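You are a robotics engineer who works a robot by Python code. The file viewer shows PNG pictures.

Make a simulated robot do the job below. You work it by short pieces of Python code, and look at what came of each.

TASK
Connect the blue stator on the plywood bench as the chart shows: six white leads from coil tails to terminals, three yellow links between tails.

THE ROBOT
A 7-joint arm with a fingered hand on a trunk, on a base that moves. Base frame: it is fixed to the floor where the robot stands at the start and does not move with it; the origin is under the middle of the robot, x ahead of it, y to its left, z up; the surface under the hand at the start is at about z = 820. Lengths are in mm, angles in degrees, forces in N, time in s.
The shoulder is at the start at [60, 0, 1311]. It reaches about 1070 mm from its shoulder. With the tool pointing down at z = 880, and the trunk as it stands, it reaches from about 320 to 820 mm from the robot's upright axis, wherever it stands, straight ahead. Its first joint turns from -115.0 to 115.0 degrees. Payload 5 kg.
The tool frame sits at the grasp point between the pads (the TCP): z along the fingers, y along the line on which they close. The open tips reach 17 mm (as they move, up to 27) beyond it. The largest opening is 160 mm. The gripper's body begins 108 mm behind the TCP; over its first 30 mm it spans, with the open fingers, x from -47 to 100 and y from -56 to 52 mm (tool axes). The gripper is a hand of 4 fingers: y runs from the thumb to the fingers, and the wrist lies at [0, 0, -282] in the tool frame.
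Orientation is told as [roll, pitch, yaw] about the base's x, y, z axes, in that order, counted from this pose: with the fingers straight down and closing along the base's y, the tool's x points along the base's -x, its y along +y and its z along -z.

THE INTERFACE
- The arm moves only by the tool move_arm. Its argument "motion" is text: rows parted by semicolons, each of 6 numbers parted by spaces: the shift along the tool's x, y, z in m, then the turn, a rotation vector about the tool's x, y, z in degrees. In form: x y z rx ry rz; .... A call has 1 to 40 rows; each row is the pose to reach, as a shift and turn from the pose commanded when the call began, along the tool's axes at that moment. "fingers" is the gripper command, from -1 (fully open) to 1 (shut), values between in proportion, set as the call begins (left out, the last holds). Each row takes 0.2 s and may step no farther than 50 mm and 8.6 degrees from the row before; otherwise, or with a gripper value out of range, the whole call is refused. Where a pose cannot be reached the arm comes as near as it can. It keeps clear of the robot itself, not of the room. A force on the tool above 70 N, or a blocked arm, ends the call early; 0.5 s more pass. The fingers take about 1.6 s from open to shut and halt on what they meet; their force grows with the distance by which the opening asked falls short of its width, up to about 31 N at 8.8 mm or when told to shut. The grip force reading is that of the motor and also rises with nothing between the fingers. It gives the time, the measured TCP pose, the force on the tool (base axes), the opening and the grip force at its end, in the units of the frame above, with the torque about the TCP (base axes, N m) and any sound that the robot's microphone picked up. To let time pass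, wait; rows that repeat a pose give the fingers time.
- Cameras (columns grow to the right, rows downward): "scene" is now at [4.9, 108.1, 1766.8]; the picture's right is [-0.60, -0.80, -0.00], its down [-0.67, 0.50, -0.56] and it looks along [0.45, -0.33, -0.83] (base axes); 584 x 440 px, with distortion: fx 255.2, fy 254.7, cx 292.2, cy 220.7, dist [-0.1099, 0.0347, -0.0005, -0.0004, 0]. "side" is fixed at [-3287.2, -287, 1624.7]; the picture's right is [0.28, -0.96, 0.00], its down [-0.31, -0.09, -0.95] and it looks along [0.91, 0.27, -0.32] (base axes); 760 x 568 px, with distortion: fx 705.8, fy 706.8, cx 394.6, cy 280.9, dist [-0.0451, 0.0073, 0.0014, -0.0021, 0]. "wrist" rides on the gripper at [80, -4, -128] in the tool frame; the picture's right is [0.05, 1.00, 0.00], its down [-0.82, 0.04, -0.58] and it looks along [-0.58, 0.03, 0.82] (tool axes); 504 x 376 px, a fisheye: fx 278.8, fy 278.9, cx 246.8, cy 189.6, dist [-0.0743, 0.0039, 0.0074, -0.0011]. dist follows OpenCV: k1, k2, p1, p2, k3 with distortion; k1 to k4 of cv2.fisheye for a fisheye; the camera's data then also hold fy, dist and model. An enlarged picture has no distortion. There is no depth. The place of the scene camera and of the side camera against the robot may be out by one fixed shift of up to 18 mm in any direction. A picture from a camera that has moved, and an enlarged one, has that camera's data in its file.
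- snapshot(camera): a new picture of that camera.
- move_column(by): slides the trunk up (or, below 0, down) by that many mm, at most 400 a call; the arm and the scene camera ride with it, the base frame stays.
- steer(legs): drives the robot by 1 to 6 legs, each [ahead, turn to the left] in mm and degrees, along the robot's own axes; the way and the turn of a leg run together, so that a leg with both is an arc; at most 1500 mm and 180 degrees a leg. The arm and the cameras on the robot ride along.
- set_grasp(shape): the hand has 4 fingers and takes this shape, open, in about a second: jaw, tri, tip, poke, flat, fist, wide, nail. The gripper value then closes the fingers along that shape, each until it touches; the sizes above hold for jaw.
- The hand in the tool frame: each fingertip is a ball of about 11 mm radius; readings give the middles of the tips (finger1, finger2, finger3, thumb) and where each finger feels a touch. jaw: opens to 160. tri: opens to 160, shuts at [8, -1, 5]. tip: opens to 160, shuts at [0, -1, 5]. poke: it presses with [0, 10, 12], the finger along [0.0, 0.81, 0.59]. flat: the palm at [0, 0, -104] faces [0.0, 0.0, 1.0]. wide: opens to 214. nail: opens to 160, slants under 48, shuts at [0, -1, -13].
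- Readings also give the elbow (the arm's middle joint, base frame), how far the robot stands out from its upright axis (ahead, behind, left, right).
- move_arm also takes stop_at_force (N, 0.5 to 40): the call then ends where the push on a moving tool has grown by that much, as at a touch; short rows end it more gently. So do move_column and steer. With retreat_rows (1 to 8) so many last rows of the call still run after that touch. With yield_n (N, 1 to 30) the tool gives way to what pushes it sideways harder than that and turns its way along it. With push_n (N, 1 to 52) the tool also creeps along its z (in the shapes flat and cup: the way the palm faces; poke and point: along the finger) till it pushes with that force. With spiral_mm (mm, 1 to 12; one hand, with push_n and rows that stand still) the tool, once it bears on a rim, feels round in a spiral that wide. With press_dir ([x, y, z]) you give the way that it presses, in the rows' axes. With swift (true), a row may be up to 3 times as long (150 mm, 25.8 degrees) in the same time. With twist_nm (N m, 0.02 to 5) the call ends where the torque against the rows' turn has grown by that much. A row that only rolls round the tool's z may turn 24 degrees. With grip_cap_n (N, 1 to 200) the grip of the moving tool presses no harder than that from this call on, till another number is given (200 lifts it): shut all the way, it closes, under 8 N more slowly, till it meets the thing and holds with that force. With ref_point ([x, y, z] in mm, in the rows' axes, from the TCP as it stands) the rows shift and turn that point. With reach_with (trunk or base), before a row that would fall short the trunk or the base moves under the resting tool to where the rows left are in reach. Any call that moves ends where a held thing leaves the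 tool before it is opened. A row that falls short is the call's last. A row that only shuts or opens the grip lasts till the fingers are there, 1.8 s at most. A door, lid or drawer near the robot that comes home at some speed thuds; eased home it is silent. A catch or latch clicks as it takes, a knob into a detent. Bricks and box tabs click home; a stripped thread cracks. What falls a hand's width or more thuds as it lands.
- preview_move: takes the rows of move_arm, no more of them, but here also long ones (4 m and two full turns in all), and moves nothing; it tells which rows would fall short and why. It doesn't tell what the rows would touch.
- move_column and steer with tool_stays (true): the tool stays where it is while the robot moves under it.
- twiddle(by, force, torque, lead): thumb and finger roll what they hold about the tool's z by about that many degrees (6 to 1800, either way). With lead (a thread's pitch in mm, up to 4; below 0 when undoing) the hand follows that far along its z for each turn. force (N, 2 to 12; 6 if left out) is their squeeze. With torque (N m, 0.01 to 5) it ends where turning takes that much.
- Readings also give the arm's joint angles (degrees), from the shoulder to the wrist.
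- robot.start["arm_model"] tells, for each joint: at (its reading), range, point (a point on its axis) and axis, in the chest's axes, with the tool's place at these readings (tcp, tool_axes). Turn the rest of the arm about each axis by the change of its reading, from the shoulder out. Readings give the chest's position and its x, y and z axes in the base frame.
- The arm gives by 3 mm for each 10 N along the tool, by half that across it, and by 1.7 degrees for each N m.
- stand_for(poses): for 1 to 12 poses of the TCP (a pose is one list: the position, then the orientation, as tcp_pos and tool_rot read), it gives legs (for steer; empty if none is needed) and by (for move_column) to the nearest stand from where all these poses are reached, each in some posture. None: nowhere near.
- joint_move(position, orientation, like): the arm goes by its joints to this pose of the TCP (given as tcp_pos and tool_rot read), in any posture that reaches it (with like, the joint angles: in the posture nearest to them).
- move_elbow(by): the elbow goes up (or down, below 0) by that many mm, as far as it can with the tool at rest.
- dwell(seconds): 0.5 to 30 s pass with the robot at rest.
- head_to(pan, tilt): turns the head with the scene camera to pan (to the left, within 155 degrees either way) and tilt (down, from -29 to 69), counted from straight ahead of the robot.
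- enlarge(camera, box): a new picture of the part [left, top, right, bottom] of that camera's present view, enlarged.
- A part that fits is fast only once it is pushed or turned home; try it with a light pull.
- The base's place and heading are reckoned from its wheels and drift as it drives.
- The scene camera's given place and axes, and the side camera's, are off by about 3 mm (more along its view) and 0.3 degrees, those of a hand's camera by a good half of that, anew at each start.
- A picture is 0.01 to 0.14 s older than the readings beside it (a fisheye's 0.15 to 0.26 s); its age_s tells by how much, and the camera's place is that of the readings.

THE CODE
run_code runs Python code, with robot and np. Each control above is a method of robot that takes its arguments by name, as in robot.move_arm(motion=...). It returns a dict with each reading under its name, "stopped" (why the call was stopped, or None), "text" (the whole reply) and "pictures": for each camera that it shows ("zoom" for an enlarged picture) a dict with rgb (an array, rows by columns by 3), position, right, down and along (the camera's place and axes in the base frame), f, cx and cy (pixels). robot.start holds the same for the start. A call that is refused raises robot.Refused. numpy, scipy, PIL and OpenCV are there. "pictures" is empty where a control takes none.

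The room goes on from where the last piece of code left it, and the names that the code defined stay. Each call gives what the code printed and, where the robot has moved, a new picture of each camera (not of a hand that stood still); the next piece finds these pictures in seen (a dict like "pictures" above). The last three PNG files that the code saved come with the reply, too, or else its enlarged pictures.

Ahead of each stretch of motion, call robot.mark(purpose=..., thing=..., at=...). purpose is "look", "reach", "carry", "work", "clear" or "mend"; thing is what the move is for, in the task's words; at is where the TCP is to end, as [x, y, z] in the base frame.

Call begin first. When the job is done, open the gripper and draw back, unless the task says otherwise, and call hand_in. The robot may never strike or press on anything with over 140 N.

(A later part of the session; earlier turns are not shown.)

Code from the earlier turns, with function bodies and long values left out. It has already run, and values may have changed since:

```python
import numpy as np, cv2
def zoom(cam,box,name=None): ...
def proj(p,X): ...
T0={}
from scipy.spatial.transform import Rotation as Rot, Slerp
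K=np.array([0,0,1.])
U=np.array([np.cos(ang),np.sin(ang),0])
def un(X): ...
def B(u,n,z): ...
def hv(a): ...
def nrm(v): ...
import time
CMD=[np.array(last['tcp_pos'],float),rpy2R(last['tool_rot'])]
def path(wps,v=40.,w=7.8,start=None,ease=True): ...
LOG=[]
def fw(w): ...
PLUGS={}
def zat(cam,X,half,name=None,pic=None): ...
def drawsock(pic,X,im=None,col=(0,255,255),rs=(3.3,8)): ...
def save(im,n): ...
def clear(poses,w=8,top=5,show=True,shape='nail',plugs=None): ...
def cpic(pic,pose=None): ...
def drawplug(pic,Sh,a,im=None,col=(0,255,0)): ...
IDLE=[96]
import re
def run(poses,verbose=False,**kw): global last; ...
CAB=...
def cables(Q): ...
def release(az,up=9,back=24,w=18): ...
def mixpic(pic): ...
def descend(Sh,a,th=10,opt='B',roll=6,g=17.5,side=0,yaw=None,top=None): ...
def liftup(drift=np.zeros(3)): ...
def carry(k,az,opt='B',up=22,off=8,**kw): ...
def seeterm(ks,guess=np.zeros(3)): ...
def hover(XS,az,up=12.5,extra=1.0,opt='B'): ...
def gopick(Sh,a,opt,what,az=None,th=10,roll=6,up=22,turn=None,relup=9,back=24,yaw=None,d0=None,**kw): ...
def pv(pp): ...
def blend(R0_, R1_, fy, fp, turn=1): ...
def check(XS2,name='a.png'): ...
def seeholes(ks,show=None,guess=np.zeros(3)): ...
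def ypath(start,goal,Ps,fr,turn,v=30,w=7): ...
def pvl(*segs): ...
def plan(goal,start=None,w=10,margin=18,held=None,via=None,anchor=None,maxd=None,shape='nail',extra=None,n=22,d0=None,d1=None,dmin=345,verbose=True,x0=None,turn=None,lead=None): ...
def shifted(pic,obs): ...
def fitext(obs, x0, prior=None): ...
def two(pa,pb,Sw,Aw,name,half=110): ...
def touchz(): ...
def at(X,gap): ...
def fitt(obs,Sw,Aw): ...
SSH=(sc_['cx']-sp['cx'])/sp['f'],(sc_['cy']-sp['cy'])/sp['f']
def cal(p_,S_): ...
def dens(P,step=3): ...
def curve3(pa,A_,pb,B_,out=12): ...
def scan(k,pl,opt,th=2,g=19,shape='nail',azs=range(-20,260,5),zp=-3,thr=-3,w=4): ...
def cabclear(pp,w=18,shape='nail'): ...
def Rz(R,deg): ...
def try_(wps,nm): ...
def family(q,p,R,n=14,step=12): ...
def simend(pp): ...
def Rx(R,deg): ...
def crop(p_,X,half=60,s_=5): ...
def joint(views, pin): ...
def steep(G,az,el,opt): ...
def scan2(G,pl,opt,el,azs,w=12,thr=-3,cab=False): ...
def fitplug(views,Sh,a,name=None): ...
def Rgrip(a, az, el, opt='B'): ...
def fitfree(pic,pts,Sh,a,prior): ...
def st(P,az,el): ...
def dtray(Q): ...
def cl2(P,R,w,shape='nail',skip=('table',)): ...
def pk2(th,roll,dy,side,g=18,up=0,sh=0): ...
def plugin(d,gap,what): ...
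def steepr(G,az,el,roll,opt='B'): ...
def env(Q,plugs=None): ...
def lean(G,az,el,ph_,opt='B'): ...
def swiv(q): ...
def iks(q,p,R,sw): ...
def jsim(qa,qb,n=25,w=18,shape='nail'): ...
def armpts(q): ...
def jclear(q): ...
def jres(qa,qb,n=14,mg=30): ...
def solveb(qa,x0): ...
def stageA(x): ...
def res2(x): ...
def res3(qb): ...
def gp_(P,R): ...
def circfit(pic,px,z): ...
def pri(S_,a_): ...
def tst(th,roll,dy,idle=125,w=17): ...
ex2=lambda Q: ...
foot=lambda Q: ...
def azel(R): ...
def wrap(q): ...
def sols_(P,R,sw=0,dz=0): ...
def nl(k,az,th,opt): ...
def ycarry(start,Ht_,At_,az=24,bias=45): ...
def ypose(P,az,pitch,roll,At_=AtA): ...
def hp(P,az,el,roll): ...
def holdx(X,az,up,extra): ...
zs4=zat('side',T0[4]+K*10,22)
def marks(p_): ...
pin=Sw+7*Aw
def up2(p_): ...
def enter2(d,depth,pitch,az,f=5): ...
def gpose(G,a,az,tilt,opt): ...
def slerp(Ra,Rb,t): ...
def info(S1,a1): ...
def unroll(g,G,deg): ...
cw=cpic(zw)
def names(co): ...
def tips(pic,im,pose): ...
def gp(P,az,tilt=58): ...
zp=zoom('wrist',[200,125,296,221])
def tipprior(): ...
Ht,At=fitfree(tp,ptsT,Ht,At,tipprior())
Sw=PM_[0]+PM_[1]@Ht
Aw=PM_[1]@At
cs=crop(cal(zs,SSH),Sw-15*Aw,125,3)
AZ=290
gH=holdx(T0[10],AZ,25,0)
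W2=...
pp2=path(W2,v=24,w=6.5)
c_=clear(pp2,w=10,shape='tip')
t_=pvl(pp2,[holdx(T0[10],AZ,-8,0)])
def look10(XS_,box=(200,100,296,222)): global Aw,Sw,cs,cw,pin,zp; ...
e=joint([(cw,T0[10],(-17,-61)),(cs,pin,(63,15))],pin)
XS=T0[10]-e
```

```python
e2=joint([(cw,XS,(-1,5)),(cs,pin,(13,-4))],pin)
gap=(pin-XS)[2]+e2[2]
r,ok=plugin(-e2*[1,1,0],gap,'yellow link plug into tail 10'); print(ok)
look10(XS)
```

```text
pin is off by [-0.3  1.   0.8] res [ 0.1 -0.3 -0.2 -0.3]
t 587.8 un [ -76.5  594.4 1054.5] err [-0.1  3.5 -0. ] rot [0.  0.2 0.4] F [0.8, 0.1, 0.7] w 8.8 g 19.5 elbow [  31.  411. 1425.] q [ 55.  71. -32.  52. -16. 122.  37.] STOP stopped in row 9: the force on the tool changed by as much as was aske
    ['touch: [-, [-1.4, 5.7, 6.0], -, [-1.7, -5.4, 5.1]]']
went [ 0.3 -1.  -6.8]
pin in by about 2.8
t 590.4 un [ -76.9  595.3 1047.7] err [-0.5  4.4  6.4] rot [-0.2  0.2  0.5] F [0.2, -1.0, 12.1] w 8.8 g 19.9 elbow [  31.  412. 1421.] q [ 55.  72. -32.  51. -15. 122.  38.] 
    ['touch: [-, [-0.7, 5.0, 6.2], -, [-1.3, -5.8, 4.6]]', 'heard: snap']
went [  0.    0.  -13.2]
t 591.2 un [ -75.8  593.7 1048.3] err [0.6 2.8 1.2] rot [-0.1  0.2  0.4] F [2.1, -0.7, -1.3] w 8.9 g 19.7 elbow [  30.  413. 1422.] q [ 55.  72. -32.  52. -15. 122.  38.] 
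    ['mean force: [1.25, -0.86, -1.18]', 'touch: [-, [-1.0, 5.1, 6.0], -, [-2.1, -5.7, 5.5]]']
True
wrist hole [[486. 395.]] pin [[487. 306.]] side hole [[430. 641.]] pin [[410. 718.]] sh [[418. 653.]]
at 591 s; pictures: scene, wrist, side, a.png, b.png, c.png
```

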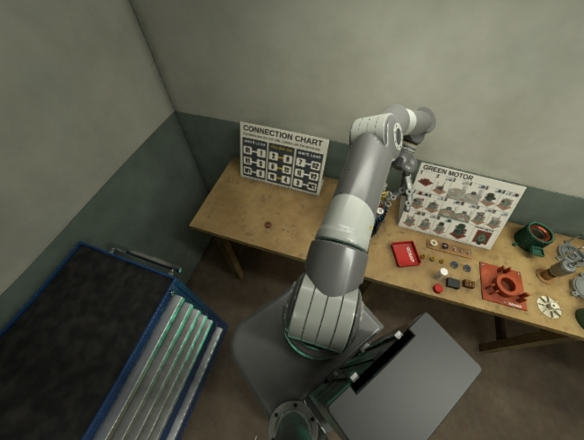

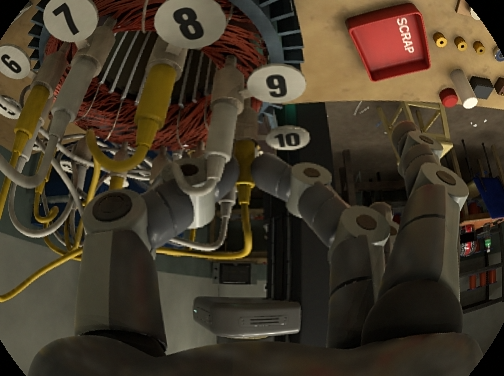

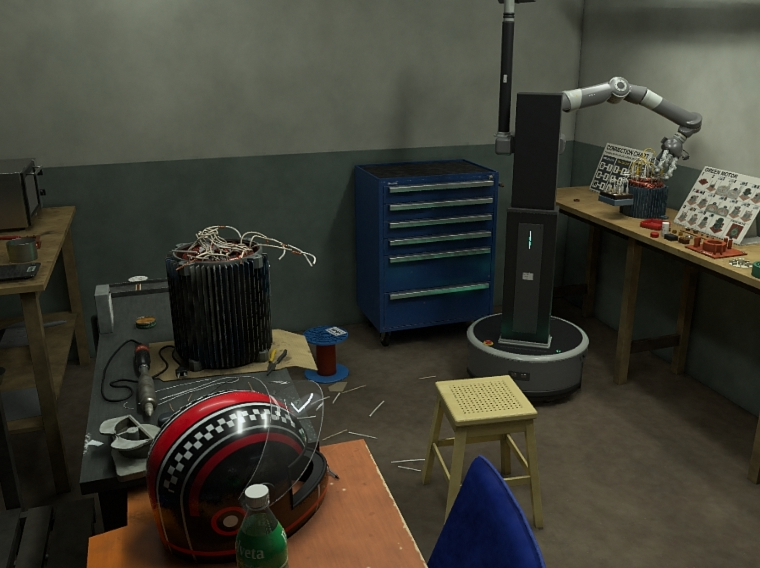

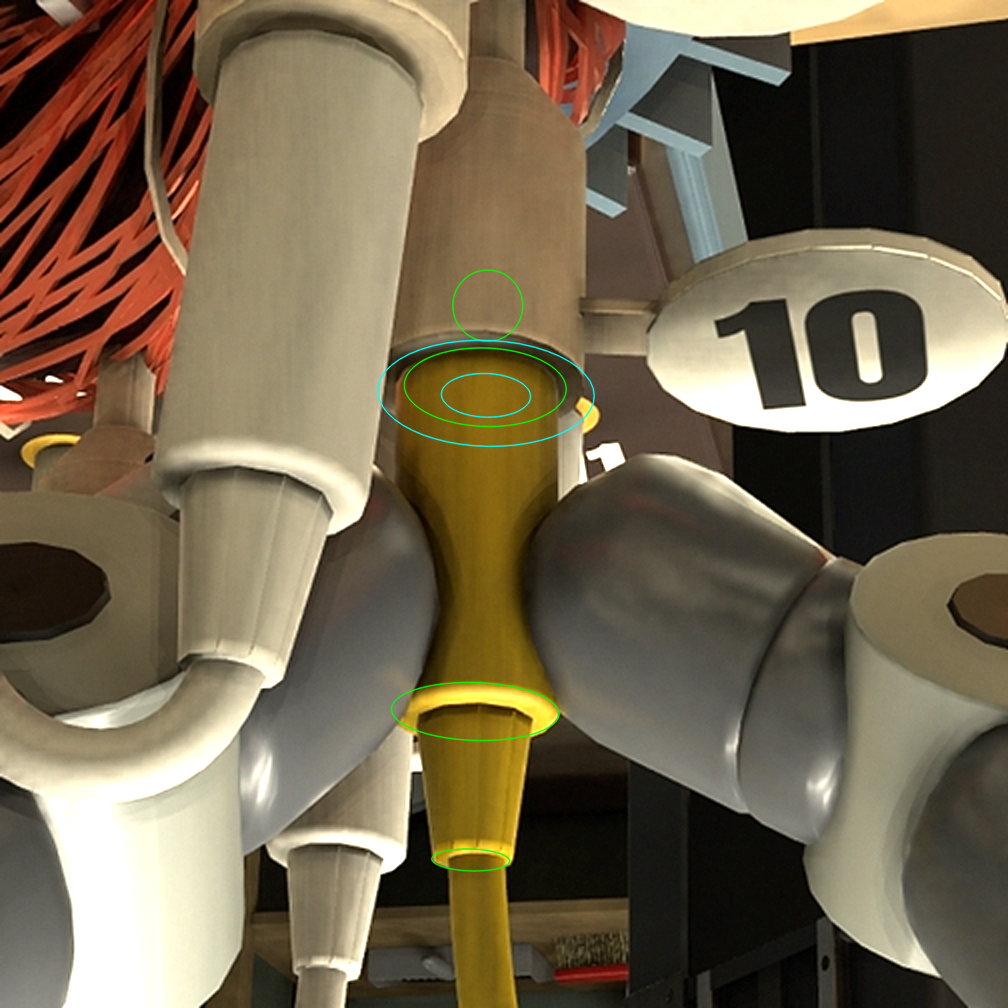

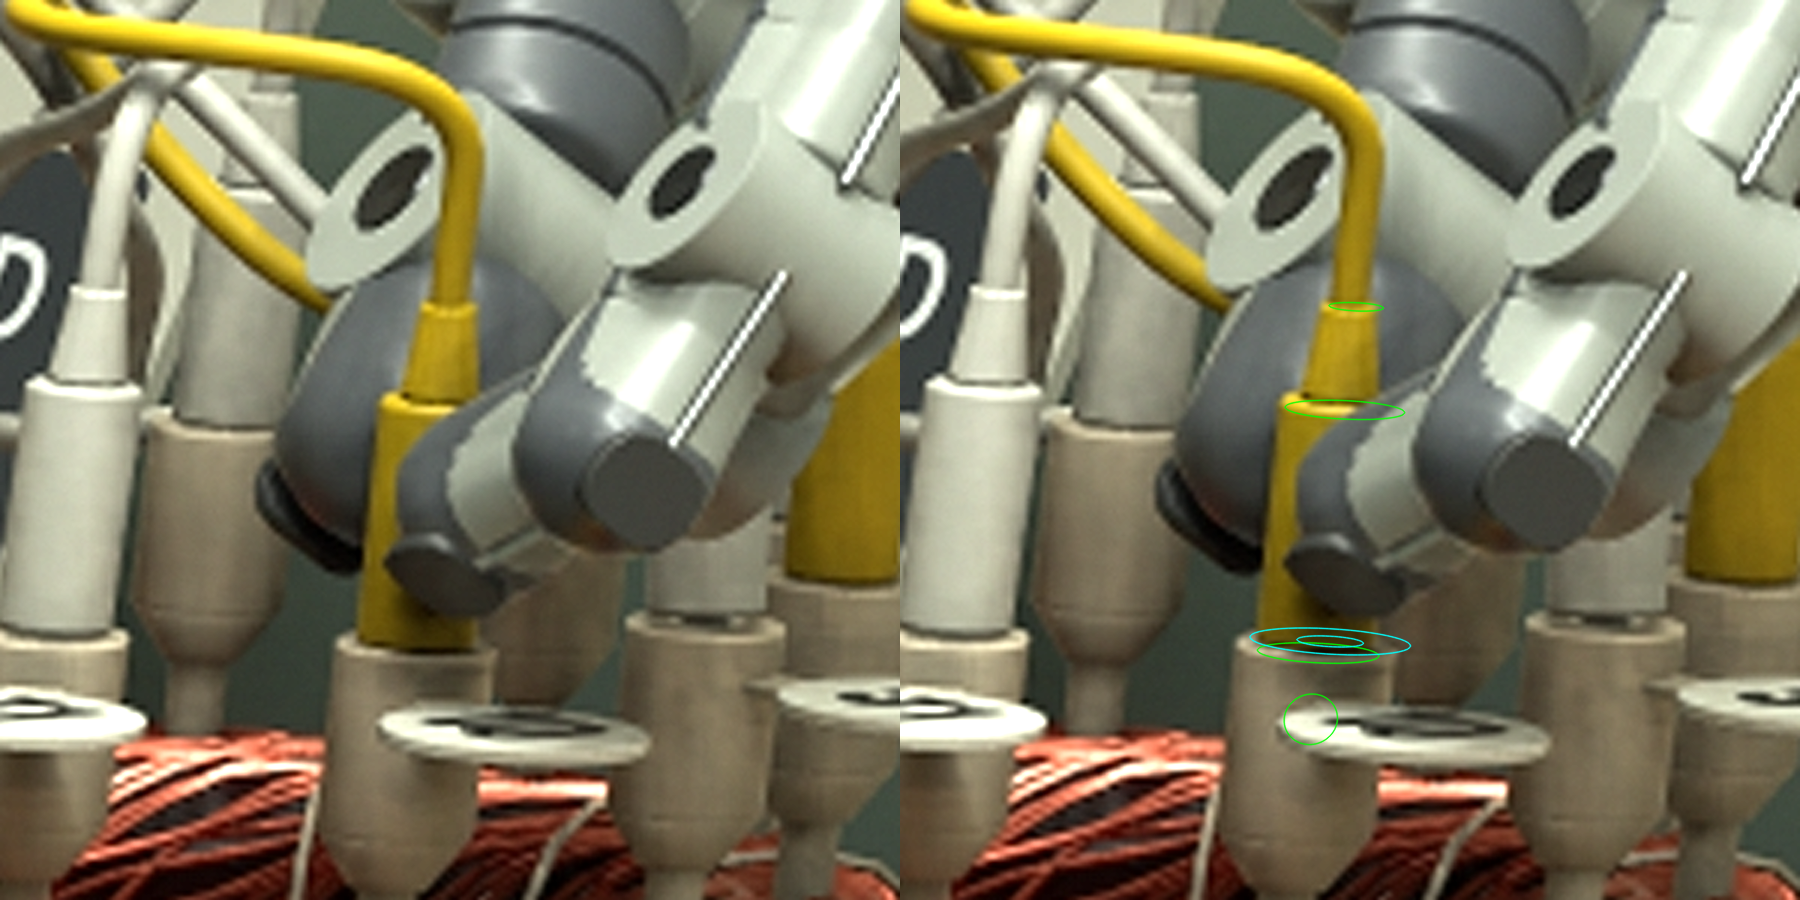

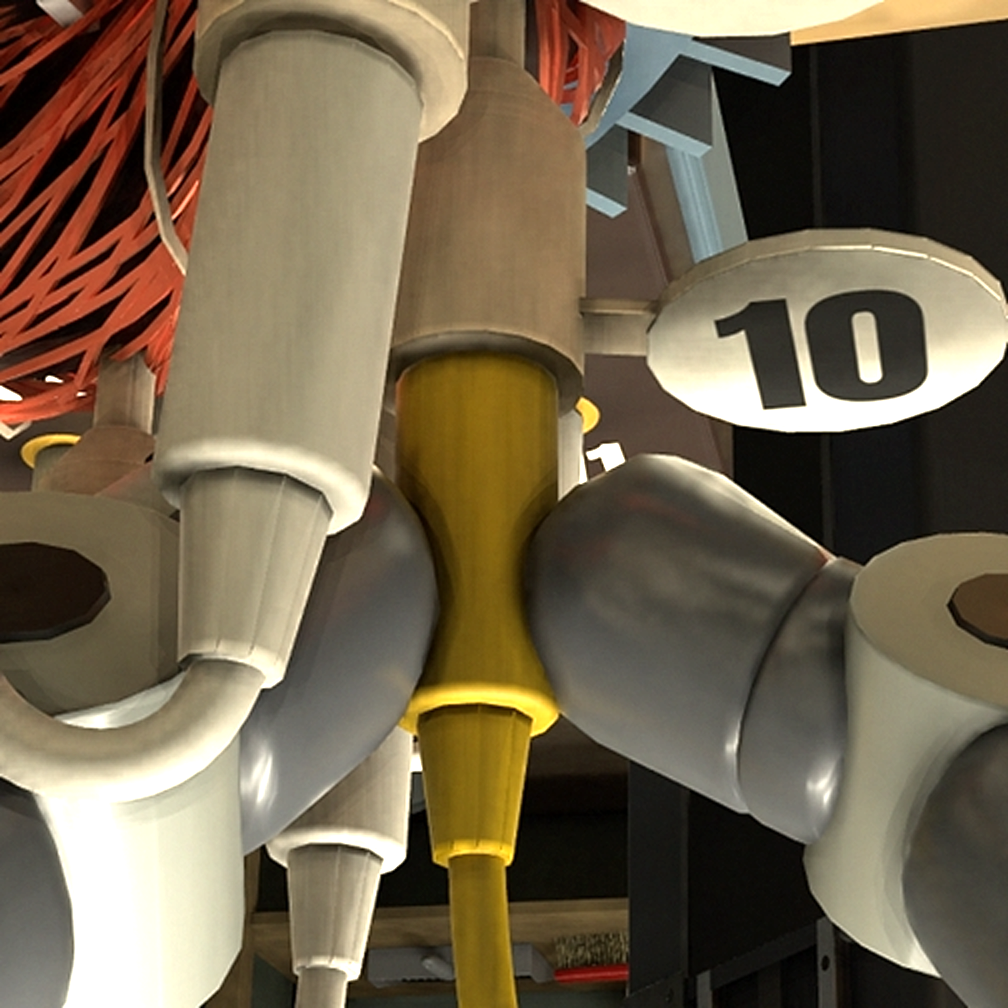

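```python
g_=lambda t,k:(re.search(r'(?m)^'+k+r': (.*)',t) or [0,''])[1]
for i,(poses,kw,t) in enumerate(LOG):
    if 'heard' in t:
        P=un(np.array(eval(g_(t,'tcp_pos')))); k=min(range(1,13),key=lambda k:np.linalg.norm(un(T0[k])[:2]-P[:2])) if P[2]>1020 else 'term'
        t2=LOG[i+1][2] if i+1<len(LOG) else ''
        P2=un(np.array(eval(g_(t2,'tcp_pos'))))
        print(i,g_(t,'time'),k,g_(t,'heard'),P.round(1),g_(t,'contact_force'),'| next dz %.1f'%(P2[2]-P[2]),g_(t2,'mean force'),g_(t2,'width'))
c9=crop(cal(zs4,SSH),T0[9]+K*8,70,5); z9=zat('side',T0[9]+K*8,8); c9b=crop(cal(z9,SSH),T0[9]+K*8,190,1.84)
save(np.clip(np.hstack([c9['rgb'][:698,:698],c9b['rgb'][:698,:698]]).astype(float)*1.5,0,255).astype(np.uint8),'a.png')
```

```text
17 41.9 term snap [ -7.  475.3 950.3] [-0.6, -1.1, 10.8] | next dz 0.1 [0.99, -2.38, 1.67] 1.6
29 73.6 7 snap [ -18.8  681.5 1041.5] [-0.2, 1.9, 10.4] | next dz 0.2 [-0.29, 0.9, -1.85] 2.0
39 101.5 term snap [-46.  476.6 956.8] [-0.3, -0.8, 10.1] | next dz 0.8 [1.17, -0.33, -6.88] 1.3
52 133.3 11 snap [ -55.5  562.6 1043.6] [0.7, 0.3, 8.2] | next dz 0.3 [0.48, 1.29, -5.99] 2.0
62 160.0 term snap [ 35.  477.  959.9] [-2.5, -0.5, 8.3] | next dz 0.5 [-1.28, 0.28, -7.88] 0.1
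72 185.1 3 snap [  58.1  586.8 1043.4] [-0.2, -1.8, 7.4] | next dz 0.2 [1.43, -3.17, -3.3] 1.9
82 209.6 term snap [-10.3 432.7 958.9] [1.6, -2.2, 8.5] | next dz 0.5 [0.42, -1.31, -5.29] 3.2
99 254.4 5 snap [  43.1  660.7 1043.8] [1.5, 2.5, 9.1] | next dz 0.2 [2.99, -0.58, -4.18] 0.3
110 286.4 2 snap [  40.2  558.8 1043.8] [-0.8, 0.2, 11.1] | next dz 0.2 [-2.24, -0.04, -3.4] 0.0
124 333.3 8 snap [ -64.3  655.3 1045.3] [-0.2, -0.8, 10.2] | next dz 0.7 [-0.26, -1.47, -4.3] 7.8
138 367.4 12 snap [ -24.8  542.5 1042.6] [-0.5, -0.5, 2.1] | next dz 0.3 [-0.02, 0.65, -6.92] 1.8
153 406.5 6 snap [  11.2  675.4 1046. ] [0.1, 2.0, 8.9] | next dz 0.3 [0.38, 1.06, 0.43] 5.6
164 435.6 term snap [ 33.6 431.7 959.1] [-0.1, 0.6, 12.5] | next dz 1.0 [0.04, -1.29, -6.95] 1.3
175 461.1 1 snap [   9.8  540.2 1043.2] [1.0, -0.4, 8.2] | next dz 0.1 [-0.46, -1.05, -4.82] 0.7
187 492.1 term snap [-47.4 430.3 955.2] [-0.3, 0.4, 8.9] | next dz 1.3 [0.21, 0.54, -5.52] 0.9
198 523.1 9 snap [ -71.3  629.7 1040.9] [-0.5, 1.5, 8.9] | next dz 0.2 [0.26, 1.62, -5.74] 0.9
211 564.2 4 snap [  59.8  625.9 1045.3] [-2.6, 1.2, 0.2] | next dz 0.3 [-1.12, 0.07, -6.11] 1.6
222 590.4 10 snap [ -76.9  595.3 1047.7] [0.2, -1.0, 12.1] | next dz 0.6 [1.25, -0.86, -1.18] 8.9
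at 591 s; pictures: a.png
```

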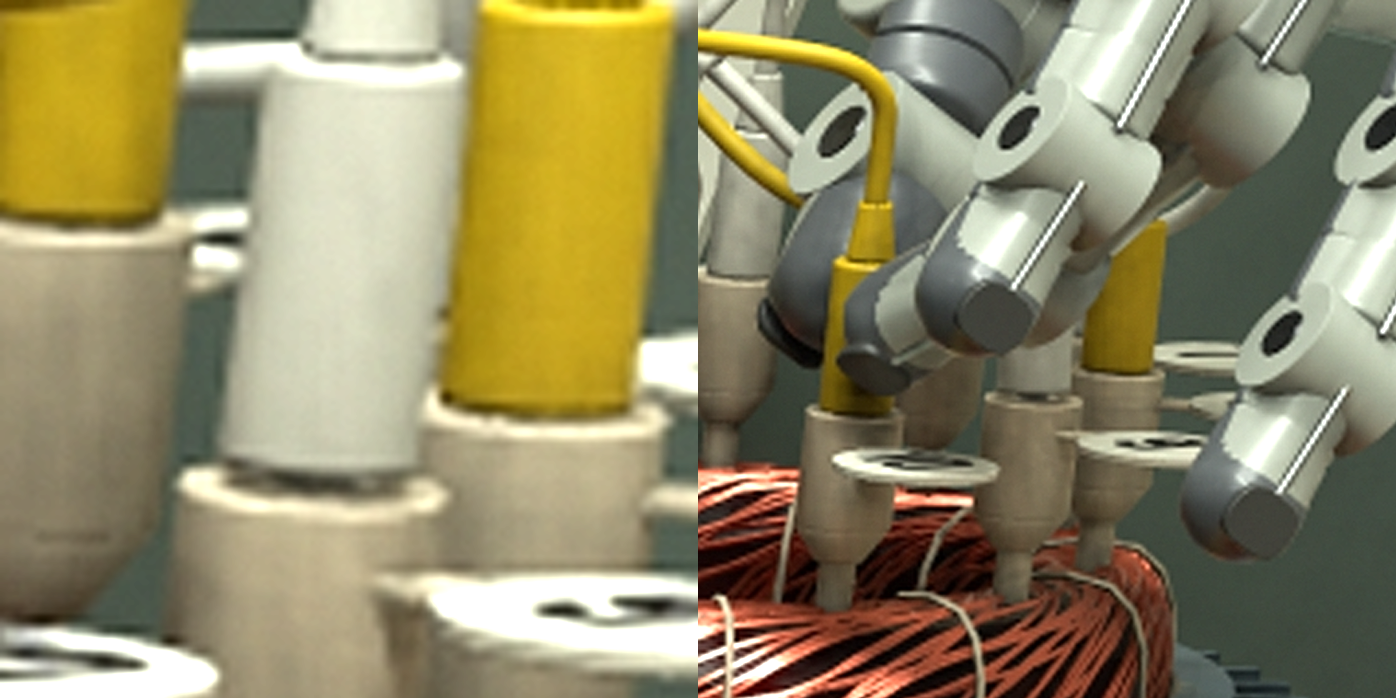

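```python
for i in range(194,203):
    poses,kw,t=LOG[i]; print(i,g_(t,'time'),len(poses),kw,un(poses[-1][0]).round(1),un(np.array(eval(g_(t,'tcp_pos')))).round(1),g_(t,'contact_force'),g_(t,'width'),g_(t,'grip_force'),g_(t,'touch'),g_(t,'heard'),t.split('\n')[0][:70])
for n_,v in list(globals().items()):
    if isinstance(v,dict) and 'rgb' in v and 'position' in v:
        try:
            q=proj(v,T0[9])[0]; h,w=v['rgb'].shape[:2]; dist_=(T0[9]-v['position'])@v['along']
            if dist_>0 and 0<q[0]<w and 0<q[1]<h and v['f']/dist_>1.5: print(n_,v['rgb'].shape[:2],un(v['position']).round(),'px/mm %.1f'%(v['f']/dist_),v.get('time'))
        except Exception as ex: pass
```

```text
194 508.4 6 {'fingers': 1, 'grip_cap_n': 20} [285.9 479.5 862.8] [285.3 479.2 861.6] [0.8, 0.3, -0.3] 3.1 20.5 [-, [-5.0, 5.3, -3.2], -, [-5.2, -7.2, -3.3]]  time: 508.4
195 516.2 29 {'fingers': 1, 'grip_cap_n': 20} [ -79.2  632.  1066.6] [ -80.2  631.4 1066.2] [0.1, 0.3, -0.7] 1.8 19.8 [-, [-1.0, 3.4, -3.1], -, [-1.1, -7.0, -2.9]]  time: 516.2
196 518.1 7 {} [ -71.5  629.4 1057.5] [ -70.2  629.1 1056.3] [0.8, -0.5, 0.3] 1.8 19.8 [-, [-1.1, 4.4, -3.0], -, [-0.7, -7.0, -2.5]]  time: 518.1
197 520.8 11 {'stop_at_force': 5} [ -71.5  629.5 1044.8] [ -71.5  630.2 1048.8] [-0.4, 0.5, -1.1] 1.9 20.5 [-, [-2.1, 5.1, -1.8], -, [-4.4, -6.8, -2.9]]  time: 520.8
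198 523.1 11 {'stop_at_force': 14} [ -71.5  629.5 1037. ] [ -71.3  629.7 1040.9] [-0.5, 1.5, 8.9] 1.0 20.0 [-, [-0.3, 4.6, -2.6], -, [-2.0, -7.0, -2.6]] snap time: 523.1
199 524.1 4 {} [ -71.5  629.5 1041.7] [ -71.4  629.6 1041.1] [-1.1, 2.7, -7.2] 0.9 19.9 [-, [-1.3, 5.4, -1.3], -, [-2.5, -7.0, -2.4]]  time: 524.1
200 525.8 6 {'fingers': 0.79375} [ -94.3  622.  1050.7] [ -94.9  622.4 1052.3] [-0.1, 0.0, 0.2] 16.5 0.1   time: 525.8
201 532.0 25 {} [163.8 445.7 847.6] [161.9 446.2 849.5] [0.6, -0.2, 0.4] 16.5 0.0   time: 532.0
202 535.4 12 {'stop_at_force': 3.0} [156.3 445.2 818.1] [157.6 446.7 821.4] [0.0, 0.5, 0.2] 16.1 0.0   time: 535.4
pw (376, 504) [-186.  588. 1131.] px/mm 1.7 None
zp (504, 504) [-108.  730. 1105.] px/mm 8.7 None
big (1128, 1512) [ 279.  551. 1210.] px/mm 2.2 None
p3 (568, 760) [-2854. -1655.  1625.] px/mm 2.4 None
zs (568, 760) [-2854. -1655.  1625.] px/mm 2.4 None
cb (504, 504) [-185.  588. 1148.] px/mm 11.0 None
zs2 (568, 760) [-2854. -1655.  1625.] px/mm 3.1 None
zw (504, 504) [-109.  739. 1128.] px/mm 5.5 None
z1 (504, 504) [-196.  608. 1159.] px/mm 10.3 None
z2 (568, 760) [-2854. -1655.  1625.] px/mm 1.7 None
sp (568, 760) [-2854. -1655.  1625.] px/mm 1.7 None
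ss_ (568, 760) [-2854. -1655.  1625.] px/mm 3.1 None
z3c (568, 760) [-2854. -1655.  1625.] px/mm 1.6 None
h4 (443, 584) [  66.  -86. 1836.] px/mm 2.1 None
cq (504, 504) [167. 662. 981.] px/mm 5.5 None
c2 (1008, 1008) [261. 640. 993.] px/mm 3.4 None
cs (900, 900) [-2854. -1655.  1625.] px/mm 9.4 None
zsc (568, 760) [-2854. -1655.  1625.] px/mm 3.1 None
z2c (568, 760) [-2854. -1655.  1625.] px/mm 2.1 None
hs (443, 584) [  66.  -86. 1840.] px/mm 3.6 None
ss (568, 760) [-2854. -1655.  1625.] px/mm 3.1 None
ch_ (800, 800) [  66.  -86. 1840.] px/mm 14.3 None
cs_ (800, 800) [-2854. -1655.  1625.] px/mm 12.6 None
c9 (700, 700) [-2854. -1655.  1625.] px/mm 15.7 None
zs4 (568, 760) [-2854. -1655.  1625.] px/mm 3.1 None
zw2 (504, 504) [184. 642. 974.] px/mm 2.4 None
z9 (568, 760) [-2854. -1655.  1625.] px/mm 3.1 None
c9b (699, 699) [-2854. -1655.  1625.] px/mm 5.8 None
at 591 s; pictures: none, as the robot has not moved
```

```python
ims=[]
for n_ in ('p3','sp','ss_','zsc','z2c','ss','cs_','z2','z3c'):
    v=globals()[n_]; s=v['f']/((T0[9]-v['position'])@v['along']); half=int(round(24*s)); 
    c=crop(v,T0[9]+K*10,half,400/(2*half)); im=cv2.resize(np.clip(c['rgb'].astype(float)*1.4,0,255).astype(np.uint8),(400,400)); cv2.putText(im,n_,(5,25),0,0.9,(255,0,0),2); ims.append(im)
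save(np.vstack([np.hstack(ims[i:i+3]) for i in (0,3,6)]),'a.png')
```

```text
at 591 s; pictures: a.png
```

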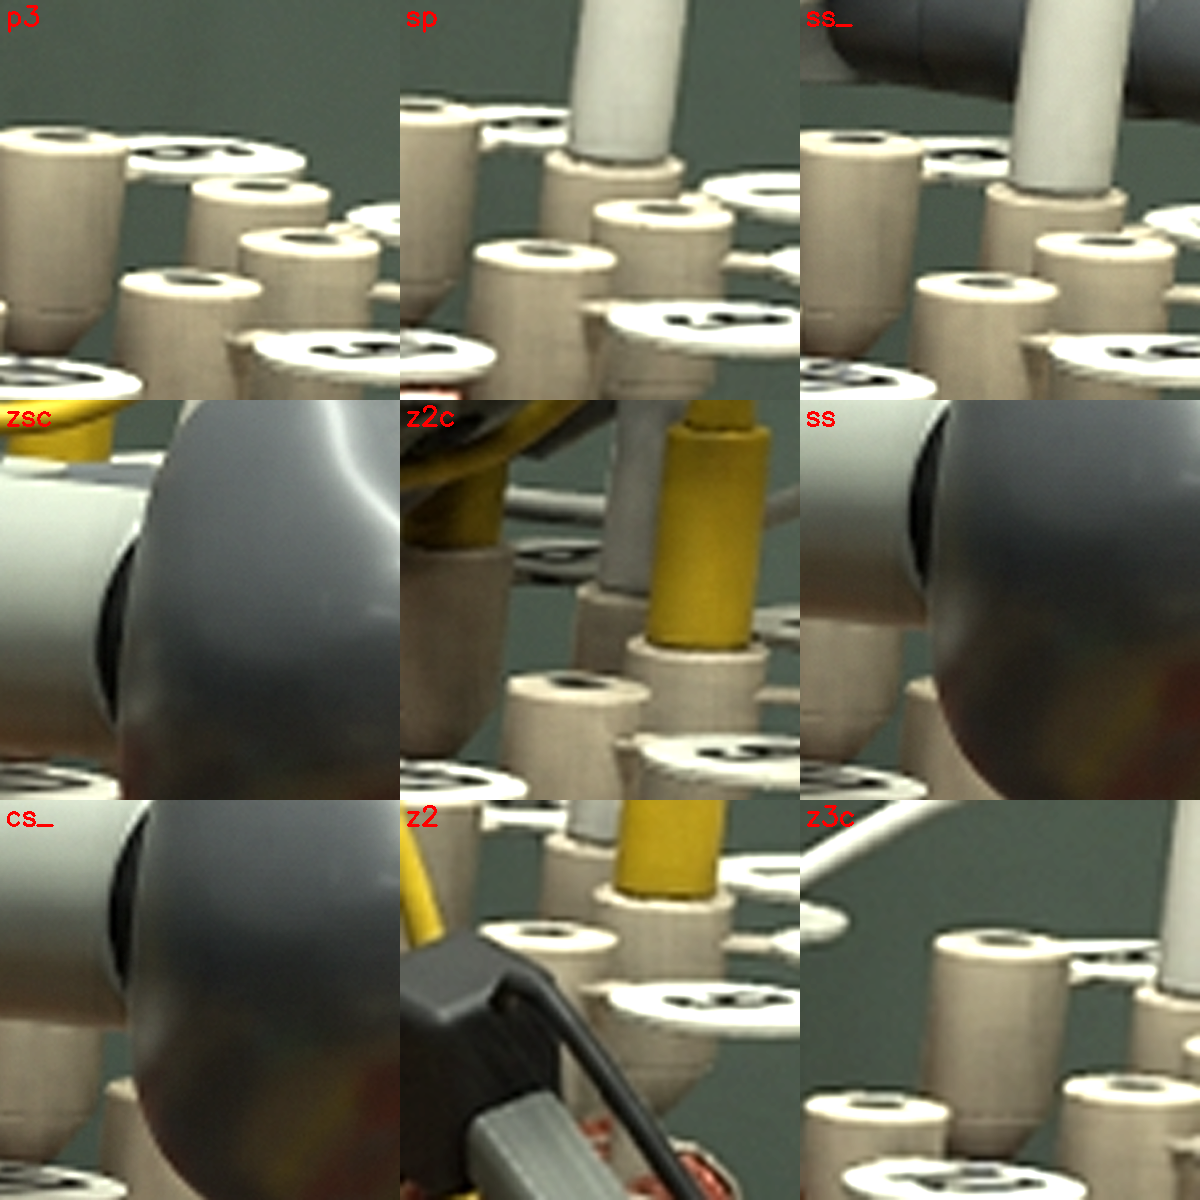

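```python
TERM={'U2':(-5,476),'V2':(-46,476),'W2':(35,476),'V1':(-5,431),'U1':(34,431),'W1':(-46,431)}
def seat(X,label):
    z=zat('side',X+K*5,8); s=z['f']/((X-z['position'])@z['along']); half=int(round(15*s))
    c=crop(cal(z,SSH),X+K*3,half,300/(2*half)); im=cv2.resize(np.clip(c['rgb'].astype(float)*1.4,0,255).astype(np.uint8),(300,300)); cv2.putText(im,label,(5,25),0,0.9,(255,0,0),2); return im
ims=[seat(T0[k],str(k)) for k in range(1,13)]+[seat(B(*v,940),k) for k,v in TERM.items()]
save(np.vstack([np.hstack(ims[i:i+6]) for i in (0,6,12)]),'a.png')
```

```text
at 591 s; pictures: a.png
```

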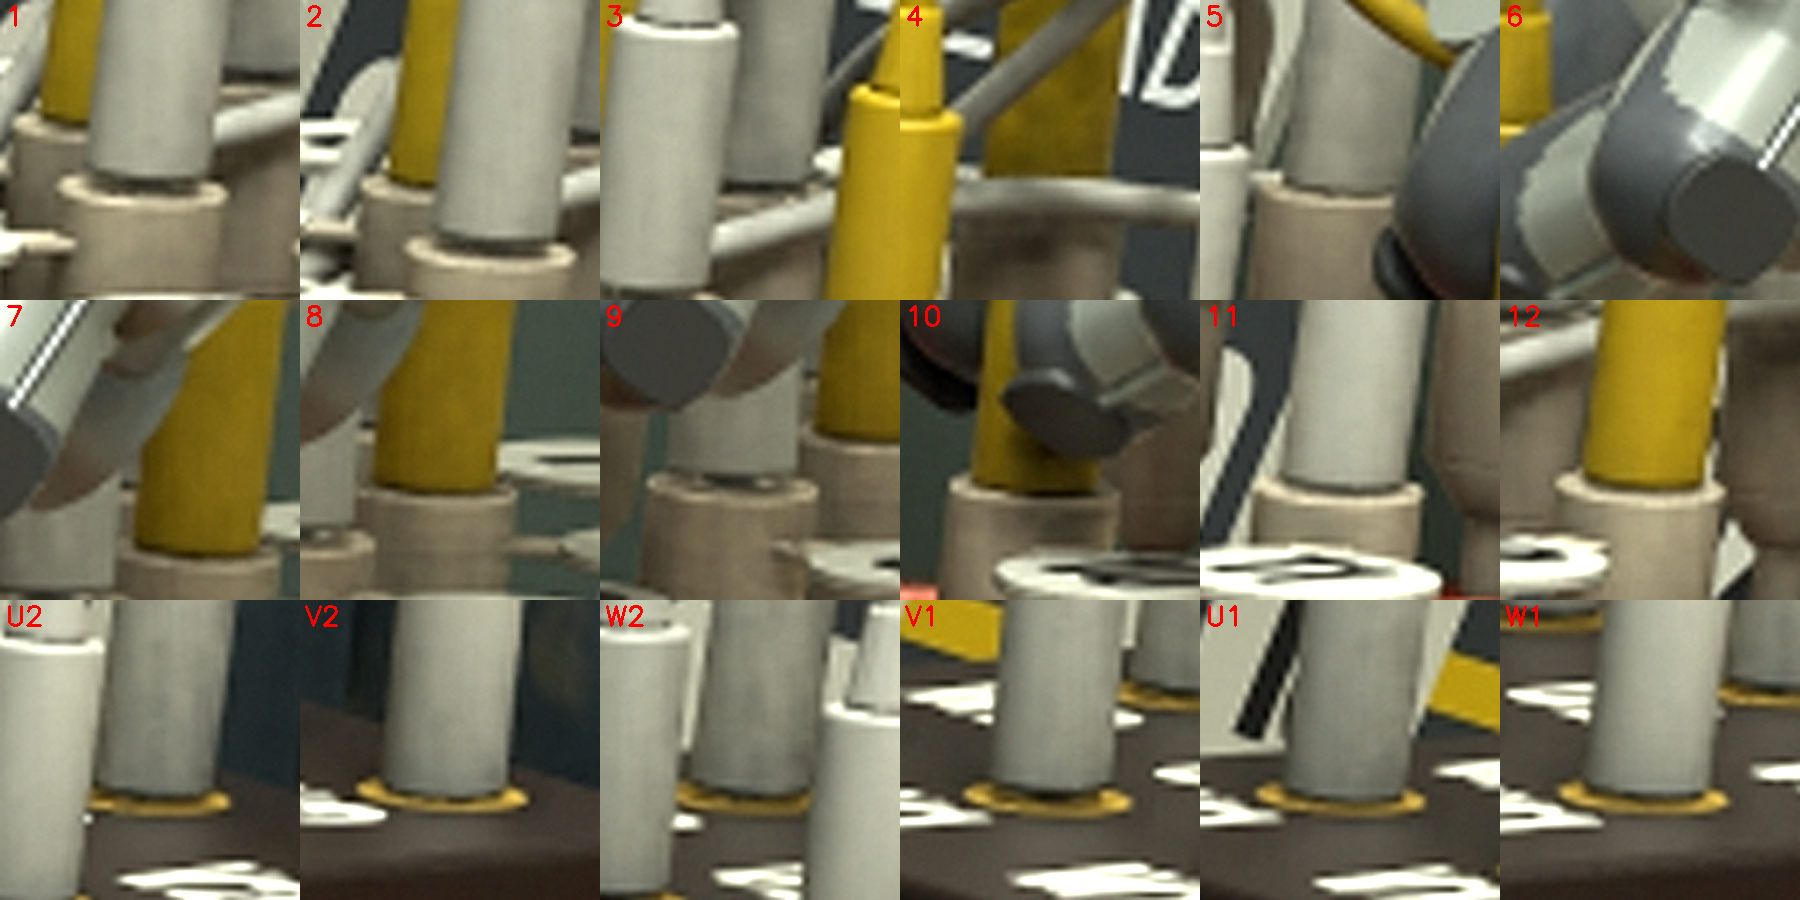

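```python
p0,Rc=CMD[0].copy(),CMD[1]
r=run([(p0+K*h,Rc) for h in (1.0,1.7,1.7,1.7)]); time.sleep(0.2)
PLUGS[10]=1
p0=CMD[0].copy(); zb=-Rc[:,2]; n_=-K*2.0
rel=[(p0+n_,Rc),(p0+n_,Rc),(p0+n_+zb*2,Rc),(p0+n_+zb*9,Rc),(p0+n_+zb*22,Rc),(p0+n_+zb*40,Rc),(p0+n_+zb*62+hv(200)*3,Rc)]
off_=T0[10]-XS; IDLE[0]=100; clear([(p_+off_,R_) for p_,R_ in rel],w=20,shape='tip')
fin=gp((-270,470,1210),-85,75)
out=path([(rel[-1][0]+zb*35+K*15+hv(200)*25,Rc),gp((-200,570,1200),-76,64),fin],v=36,w=5,start=rel[-1]); IDLE[0]=125
clear(out[:3],w=70,shape='tip'); clear(out[3:],w=160,shape='tip'); print(cabclear(out[:3],70,'tip'),'|',cabclear(out[3:],160,'tip')); print(pvl(rel,out))
zs=zat('side',T0[10]+K*25,14,'a.png')
```

```text
t 592.1 un [ -75.8  593.6 1048.7] err [ 0.6  2.6 -0.1] rot [-0.1  0.3  0.5] F [0.1, -0.2, -5.3] w 8.8 g 19.7 elbow [  28.  412. 1422.] q [ 55.  72. -32.  52. -16. 122.  38.] 
    ['mean force: [0.48, -0.48, -4.46]', 'touch: [-, [-0.6, 4.7, 5.7], -, [-1.5, -6.0, 4.1]]']
clear: plug10-th 4@0, plug9-th 5@5, labels-f2 8@0, tails-th 10@0, wall-wrist 10@6
clear: wall-wrist 4@1, plug8-th 36@0, plug9-th 38@0, plug7-th 50@0, plug10-th 55@0
clear: wall-wrist 54@0, plug9-th 104@0, plug8-th 107@0, plug10-th 112@0, plug7-th 120@0
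8th 40th 68th | 75th 101th 121th 141th 157th 171th 178th
would fall short: row 9 (row 9: joint 6 at its end (1 is at the shoulder); short by 12.0 mm and 0.0 degrees; another posture of the arm reaches the la
at 592 s; pictures: scene, wrist, side, a.png
```

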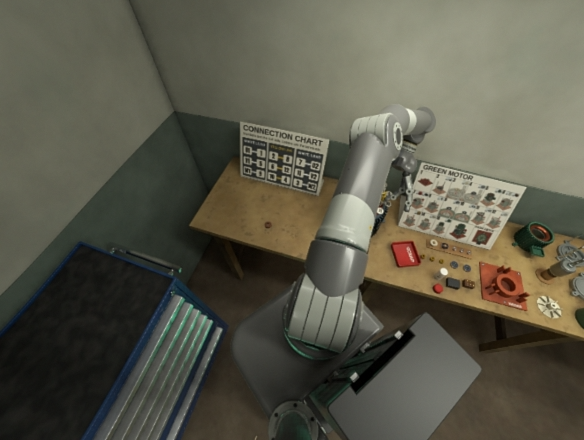

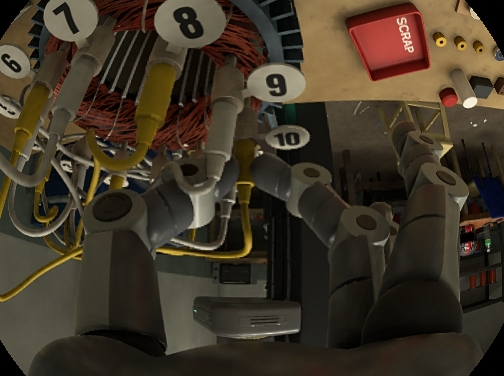

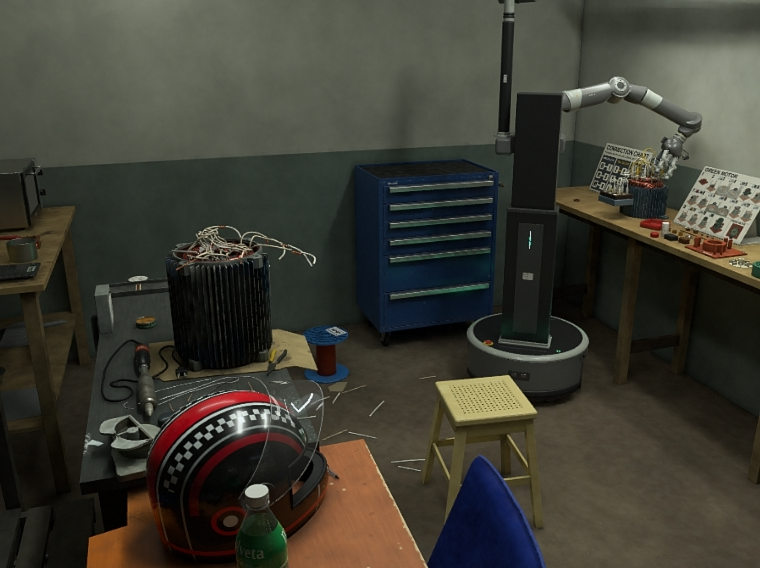

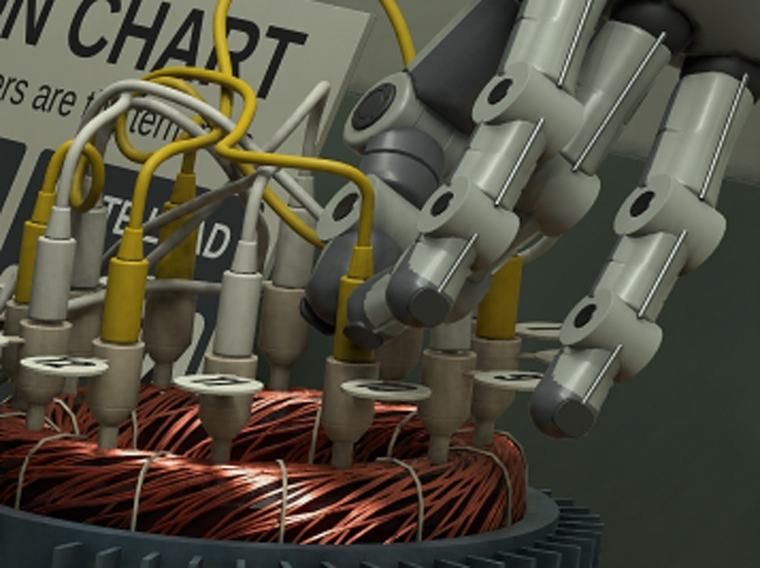

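```python
zb=nrm(K+0.3*hv(290))
def pit(R,dg): return Rot.from_rotvec(hv(200)*np.radians(dg)).as_matrix()@R
print(azel(pit(Rc,5)))
rel=[(p0+n_,Rc),(p0+n_,Rc),(p0+n_+zb*2,Rc),(p0+n_+zb*9,Rc),(p0+n_+zb*22,pit(Rc,0.7)),(p0+n_+zb*40+hv(200)*1,pit(Rc,2)),(p0+n_+zb*60+hv(200)*5,pit(Rc,4)),(p0+n_+zb*76+hv(200)*14,pit(Rc,6))]
IDLE[0]=100; clear([(p_+off_,R_) for p_,R_ in rel],w=20,shape='tip')
fin=gp((-260,470,1210),-85,78)
out=path([gp((-160,590,1175),-74,68),fin],v=34,w=5,start=rel[-1]); IDLE[0]=125
clear(out[:3],w=70,shape='tip'); clear(out[3:],w=160,shape='tip'); print(cabclear(out[:3],70,'tip'),'|',cabclear(out[3:],160,'tip')); print(pvl(rel,out))
```

```text
zaz  290 el  60 yaz  200 yel   0
clear: plug10-th 4@0, labels-f2 8@0, tails-th 10@0, plug9-th 13@4, plug8-th 23@0
clear: plug9-th 54@0, plug10-th 57@0, plug8-th 64@0, wall-wrist 65@0, plug11-th 72@0
clear: plug9-th 112@0, plug10-th 112@0, plug8-th 124@0, plug11-th 124@0, wall-cam 128@0
25th 57th 86th | 93th 115th 136th 152th 165th 171th
every row is in reach
at 592 s; pictures: scene, wrist, side
```

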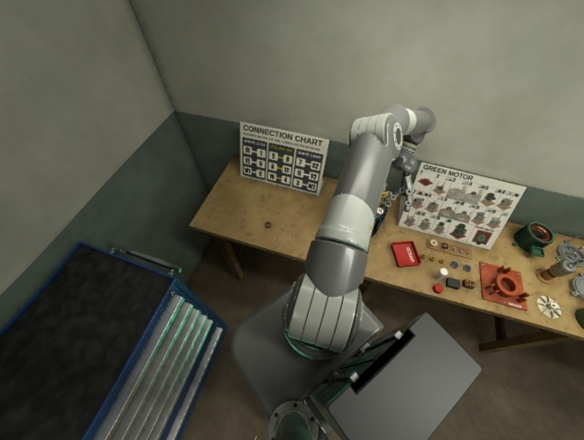

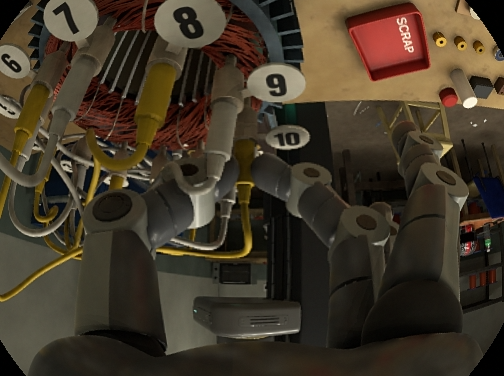

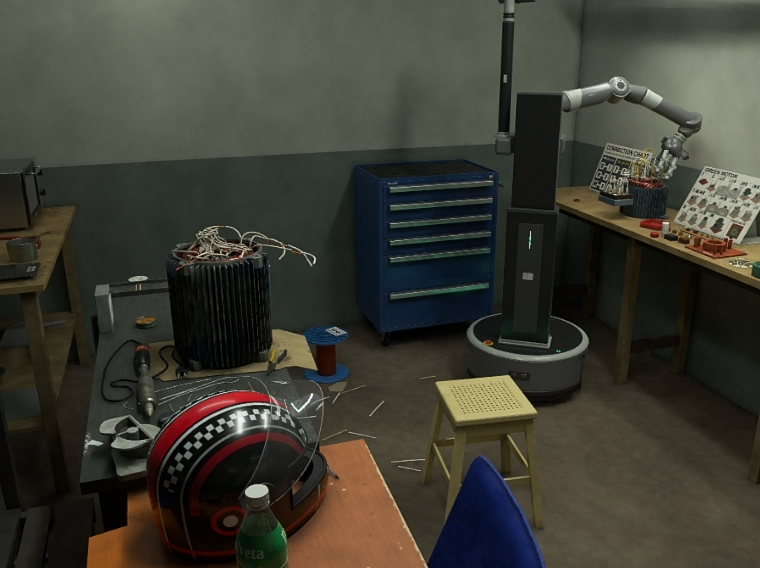

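```python
robot.mark(purpose='clear',thing='yellow link plug in tail 10',at=[float(x) for x in fin[0]])
r=run(rel,fingers=fw(20)); time.sleep(0.3)
zs=zat('side',B(-20,605,1080),30,'a.png'); zw=zoom('wrist',[60,20,360,300],'b.png')
```

```text
t 594.2 un [ -94.1  611.8 1119.1] err [ 1.5  3.4 -0.5] rot [-0.2  0.3  0.2] F [0.1, 0.9, 0.3] w 19.8 g 0.1 elbow [  31.  396. 1474.] q [ 54.  64. -33.  54. -16. 121.  37.]
at 594 s; pictures: scene, wrist, side, a.png, b.png
```

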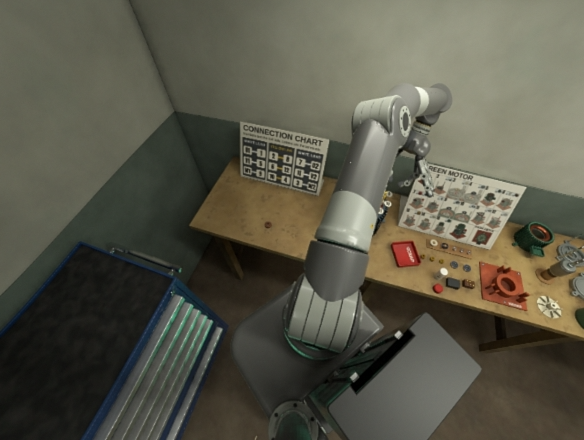

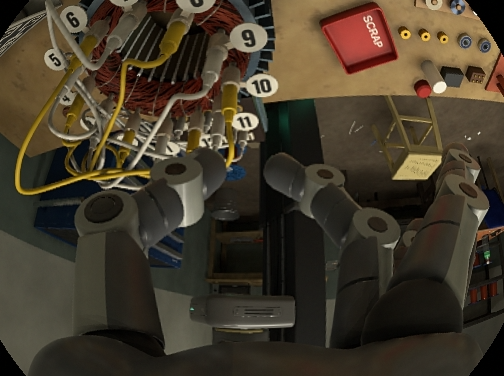

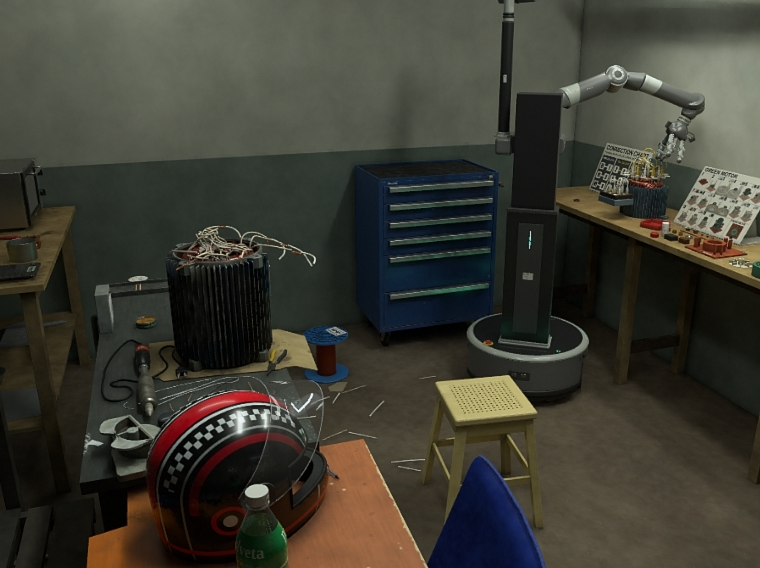

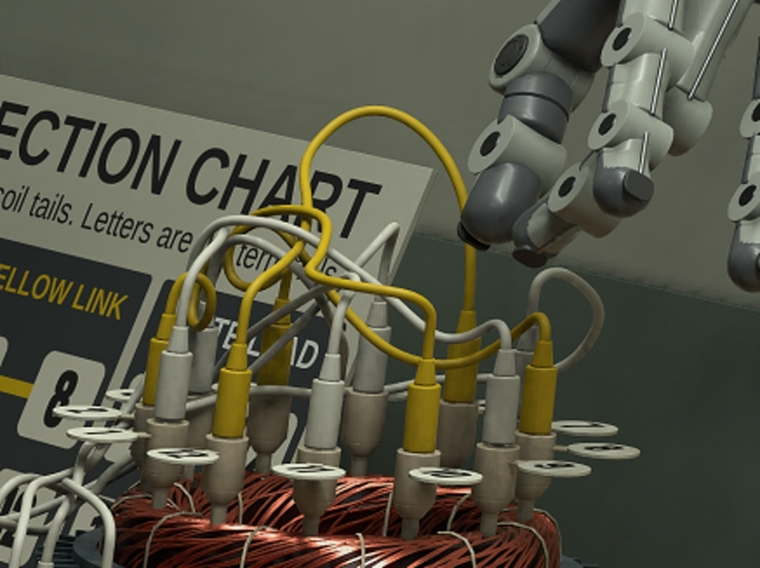

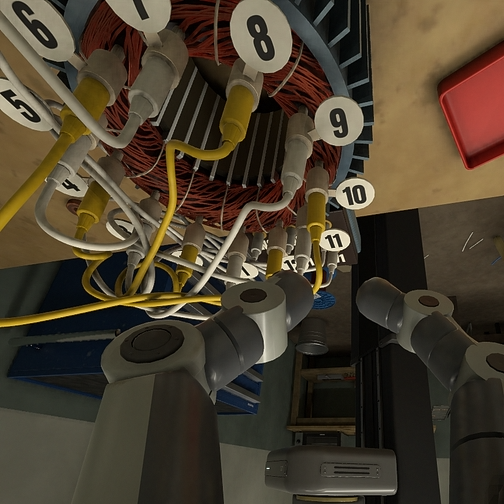

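```python
zw=zoom('wrist',[80,5,280,125]); save(cv2.resize(np.clip(zw['rgb'].astype(float)*1.5,0,255).astype(np.uint8),None,fx=2,fy=2,interpolation=cv2.INTER_CUBIC),'c.png')
r=run(out,fingers=-1); time.sleep(1.0)
zh=zat('scene',B(0,570,1000),52); save(cv2.resize(zh['rgb'],None,fx=2,fy=2,interpolation=cv2.INTER_CUBIC),'a.png')
ims=[seat(T0[k],str(k)) for k in range(1,13)]+[seat(B(*v,940),k) for k,v in TERM.items()]
save(np.vstack([np.hstack(ims[i:i+6]) for i in (0,6,12)]),'b.png')
```

```text
t 596.4 un [-260.9  475.6 1215.2] err [-0.6  4.5  1.1] rot [-0.   0.1  0.3] F [0.5, -0.6, -0.5] w 159.9 g 0.1 elbow [   2.  296. 1620.] q [ 59.  38. -45.  88.  -4.  92.  40.]
at 596 s; pictures: scene, wrist, side, c.png, a.png, b.png
```

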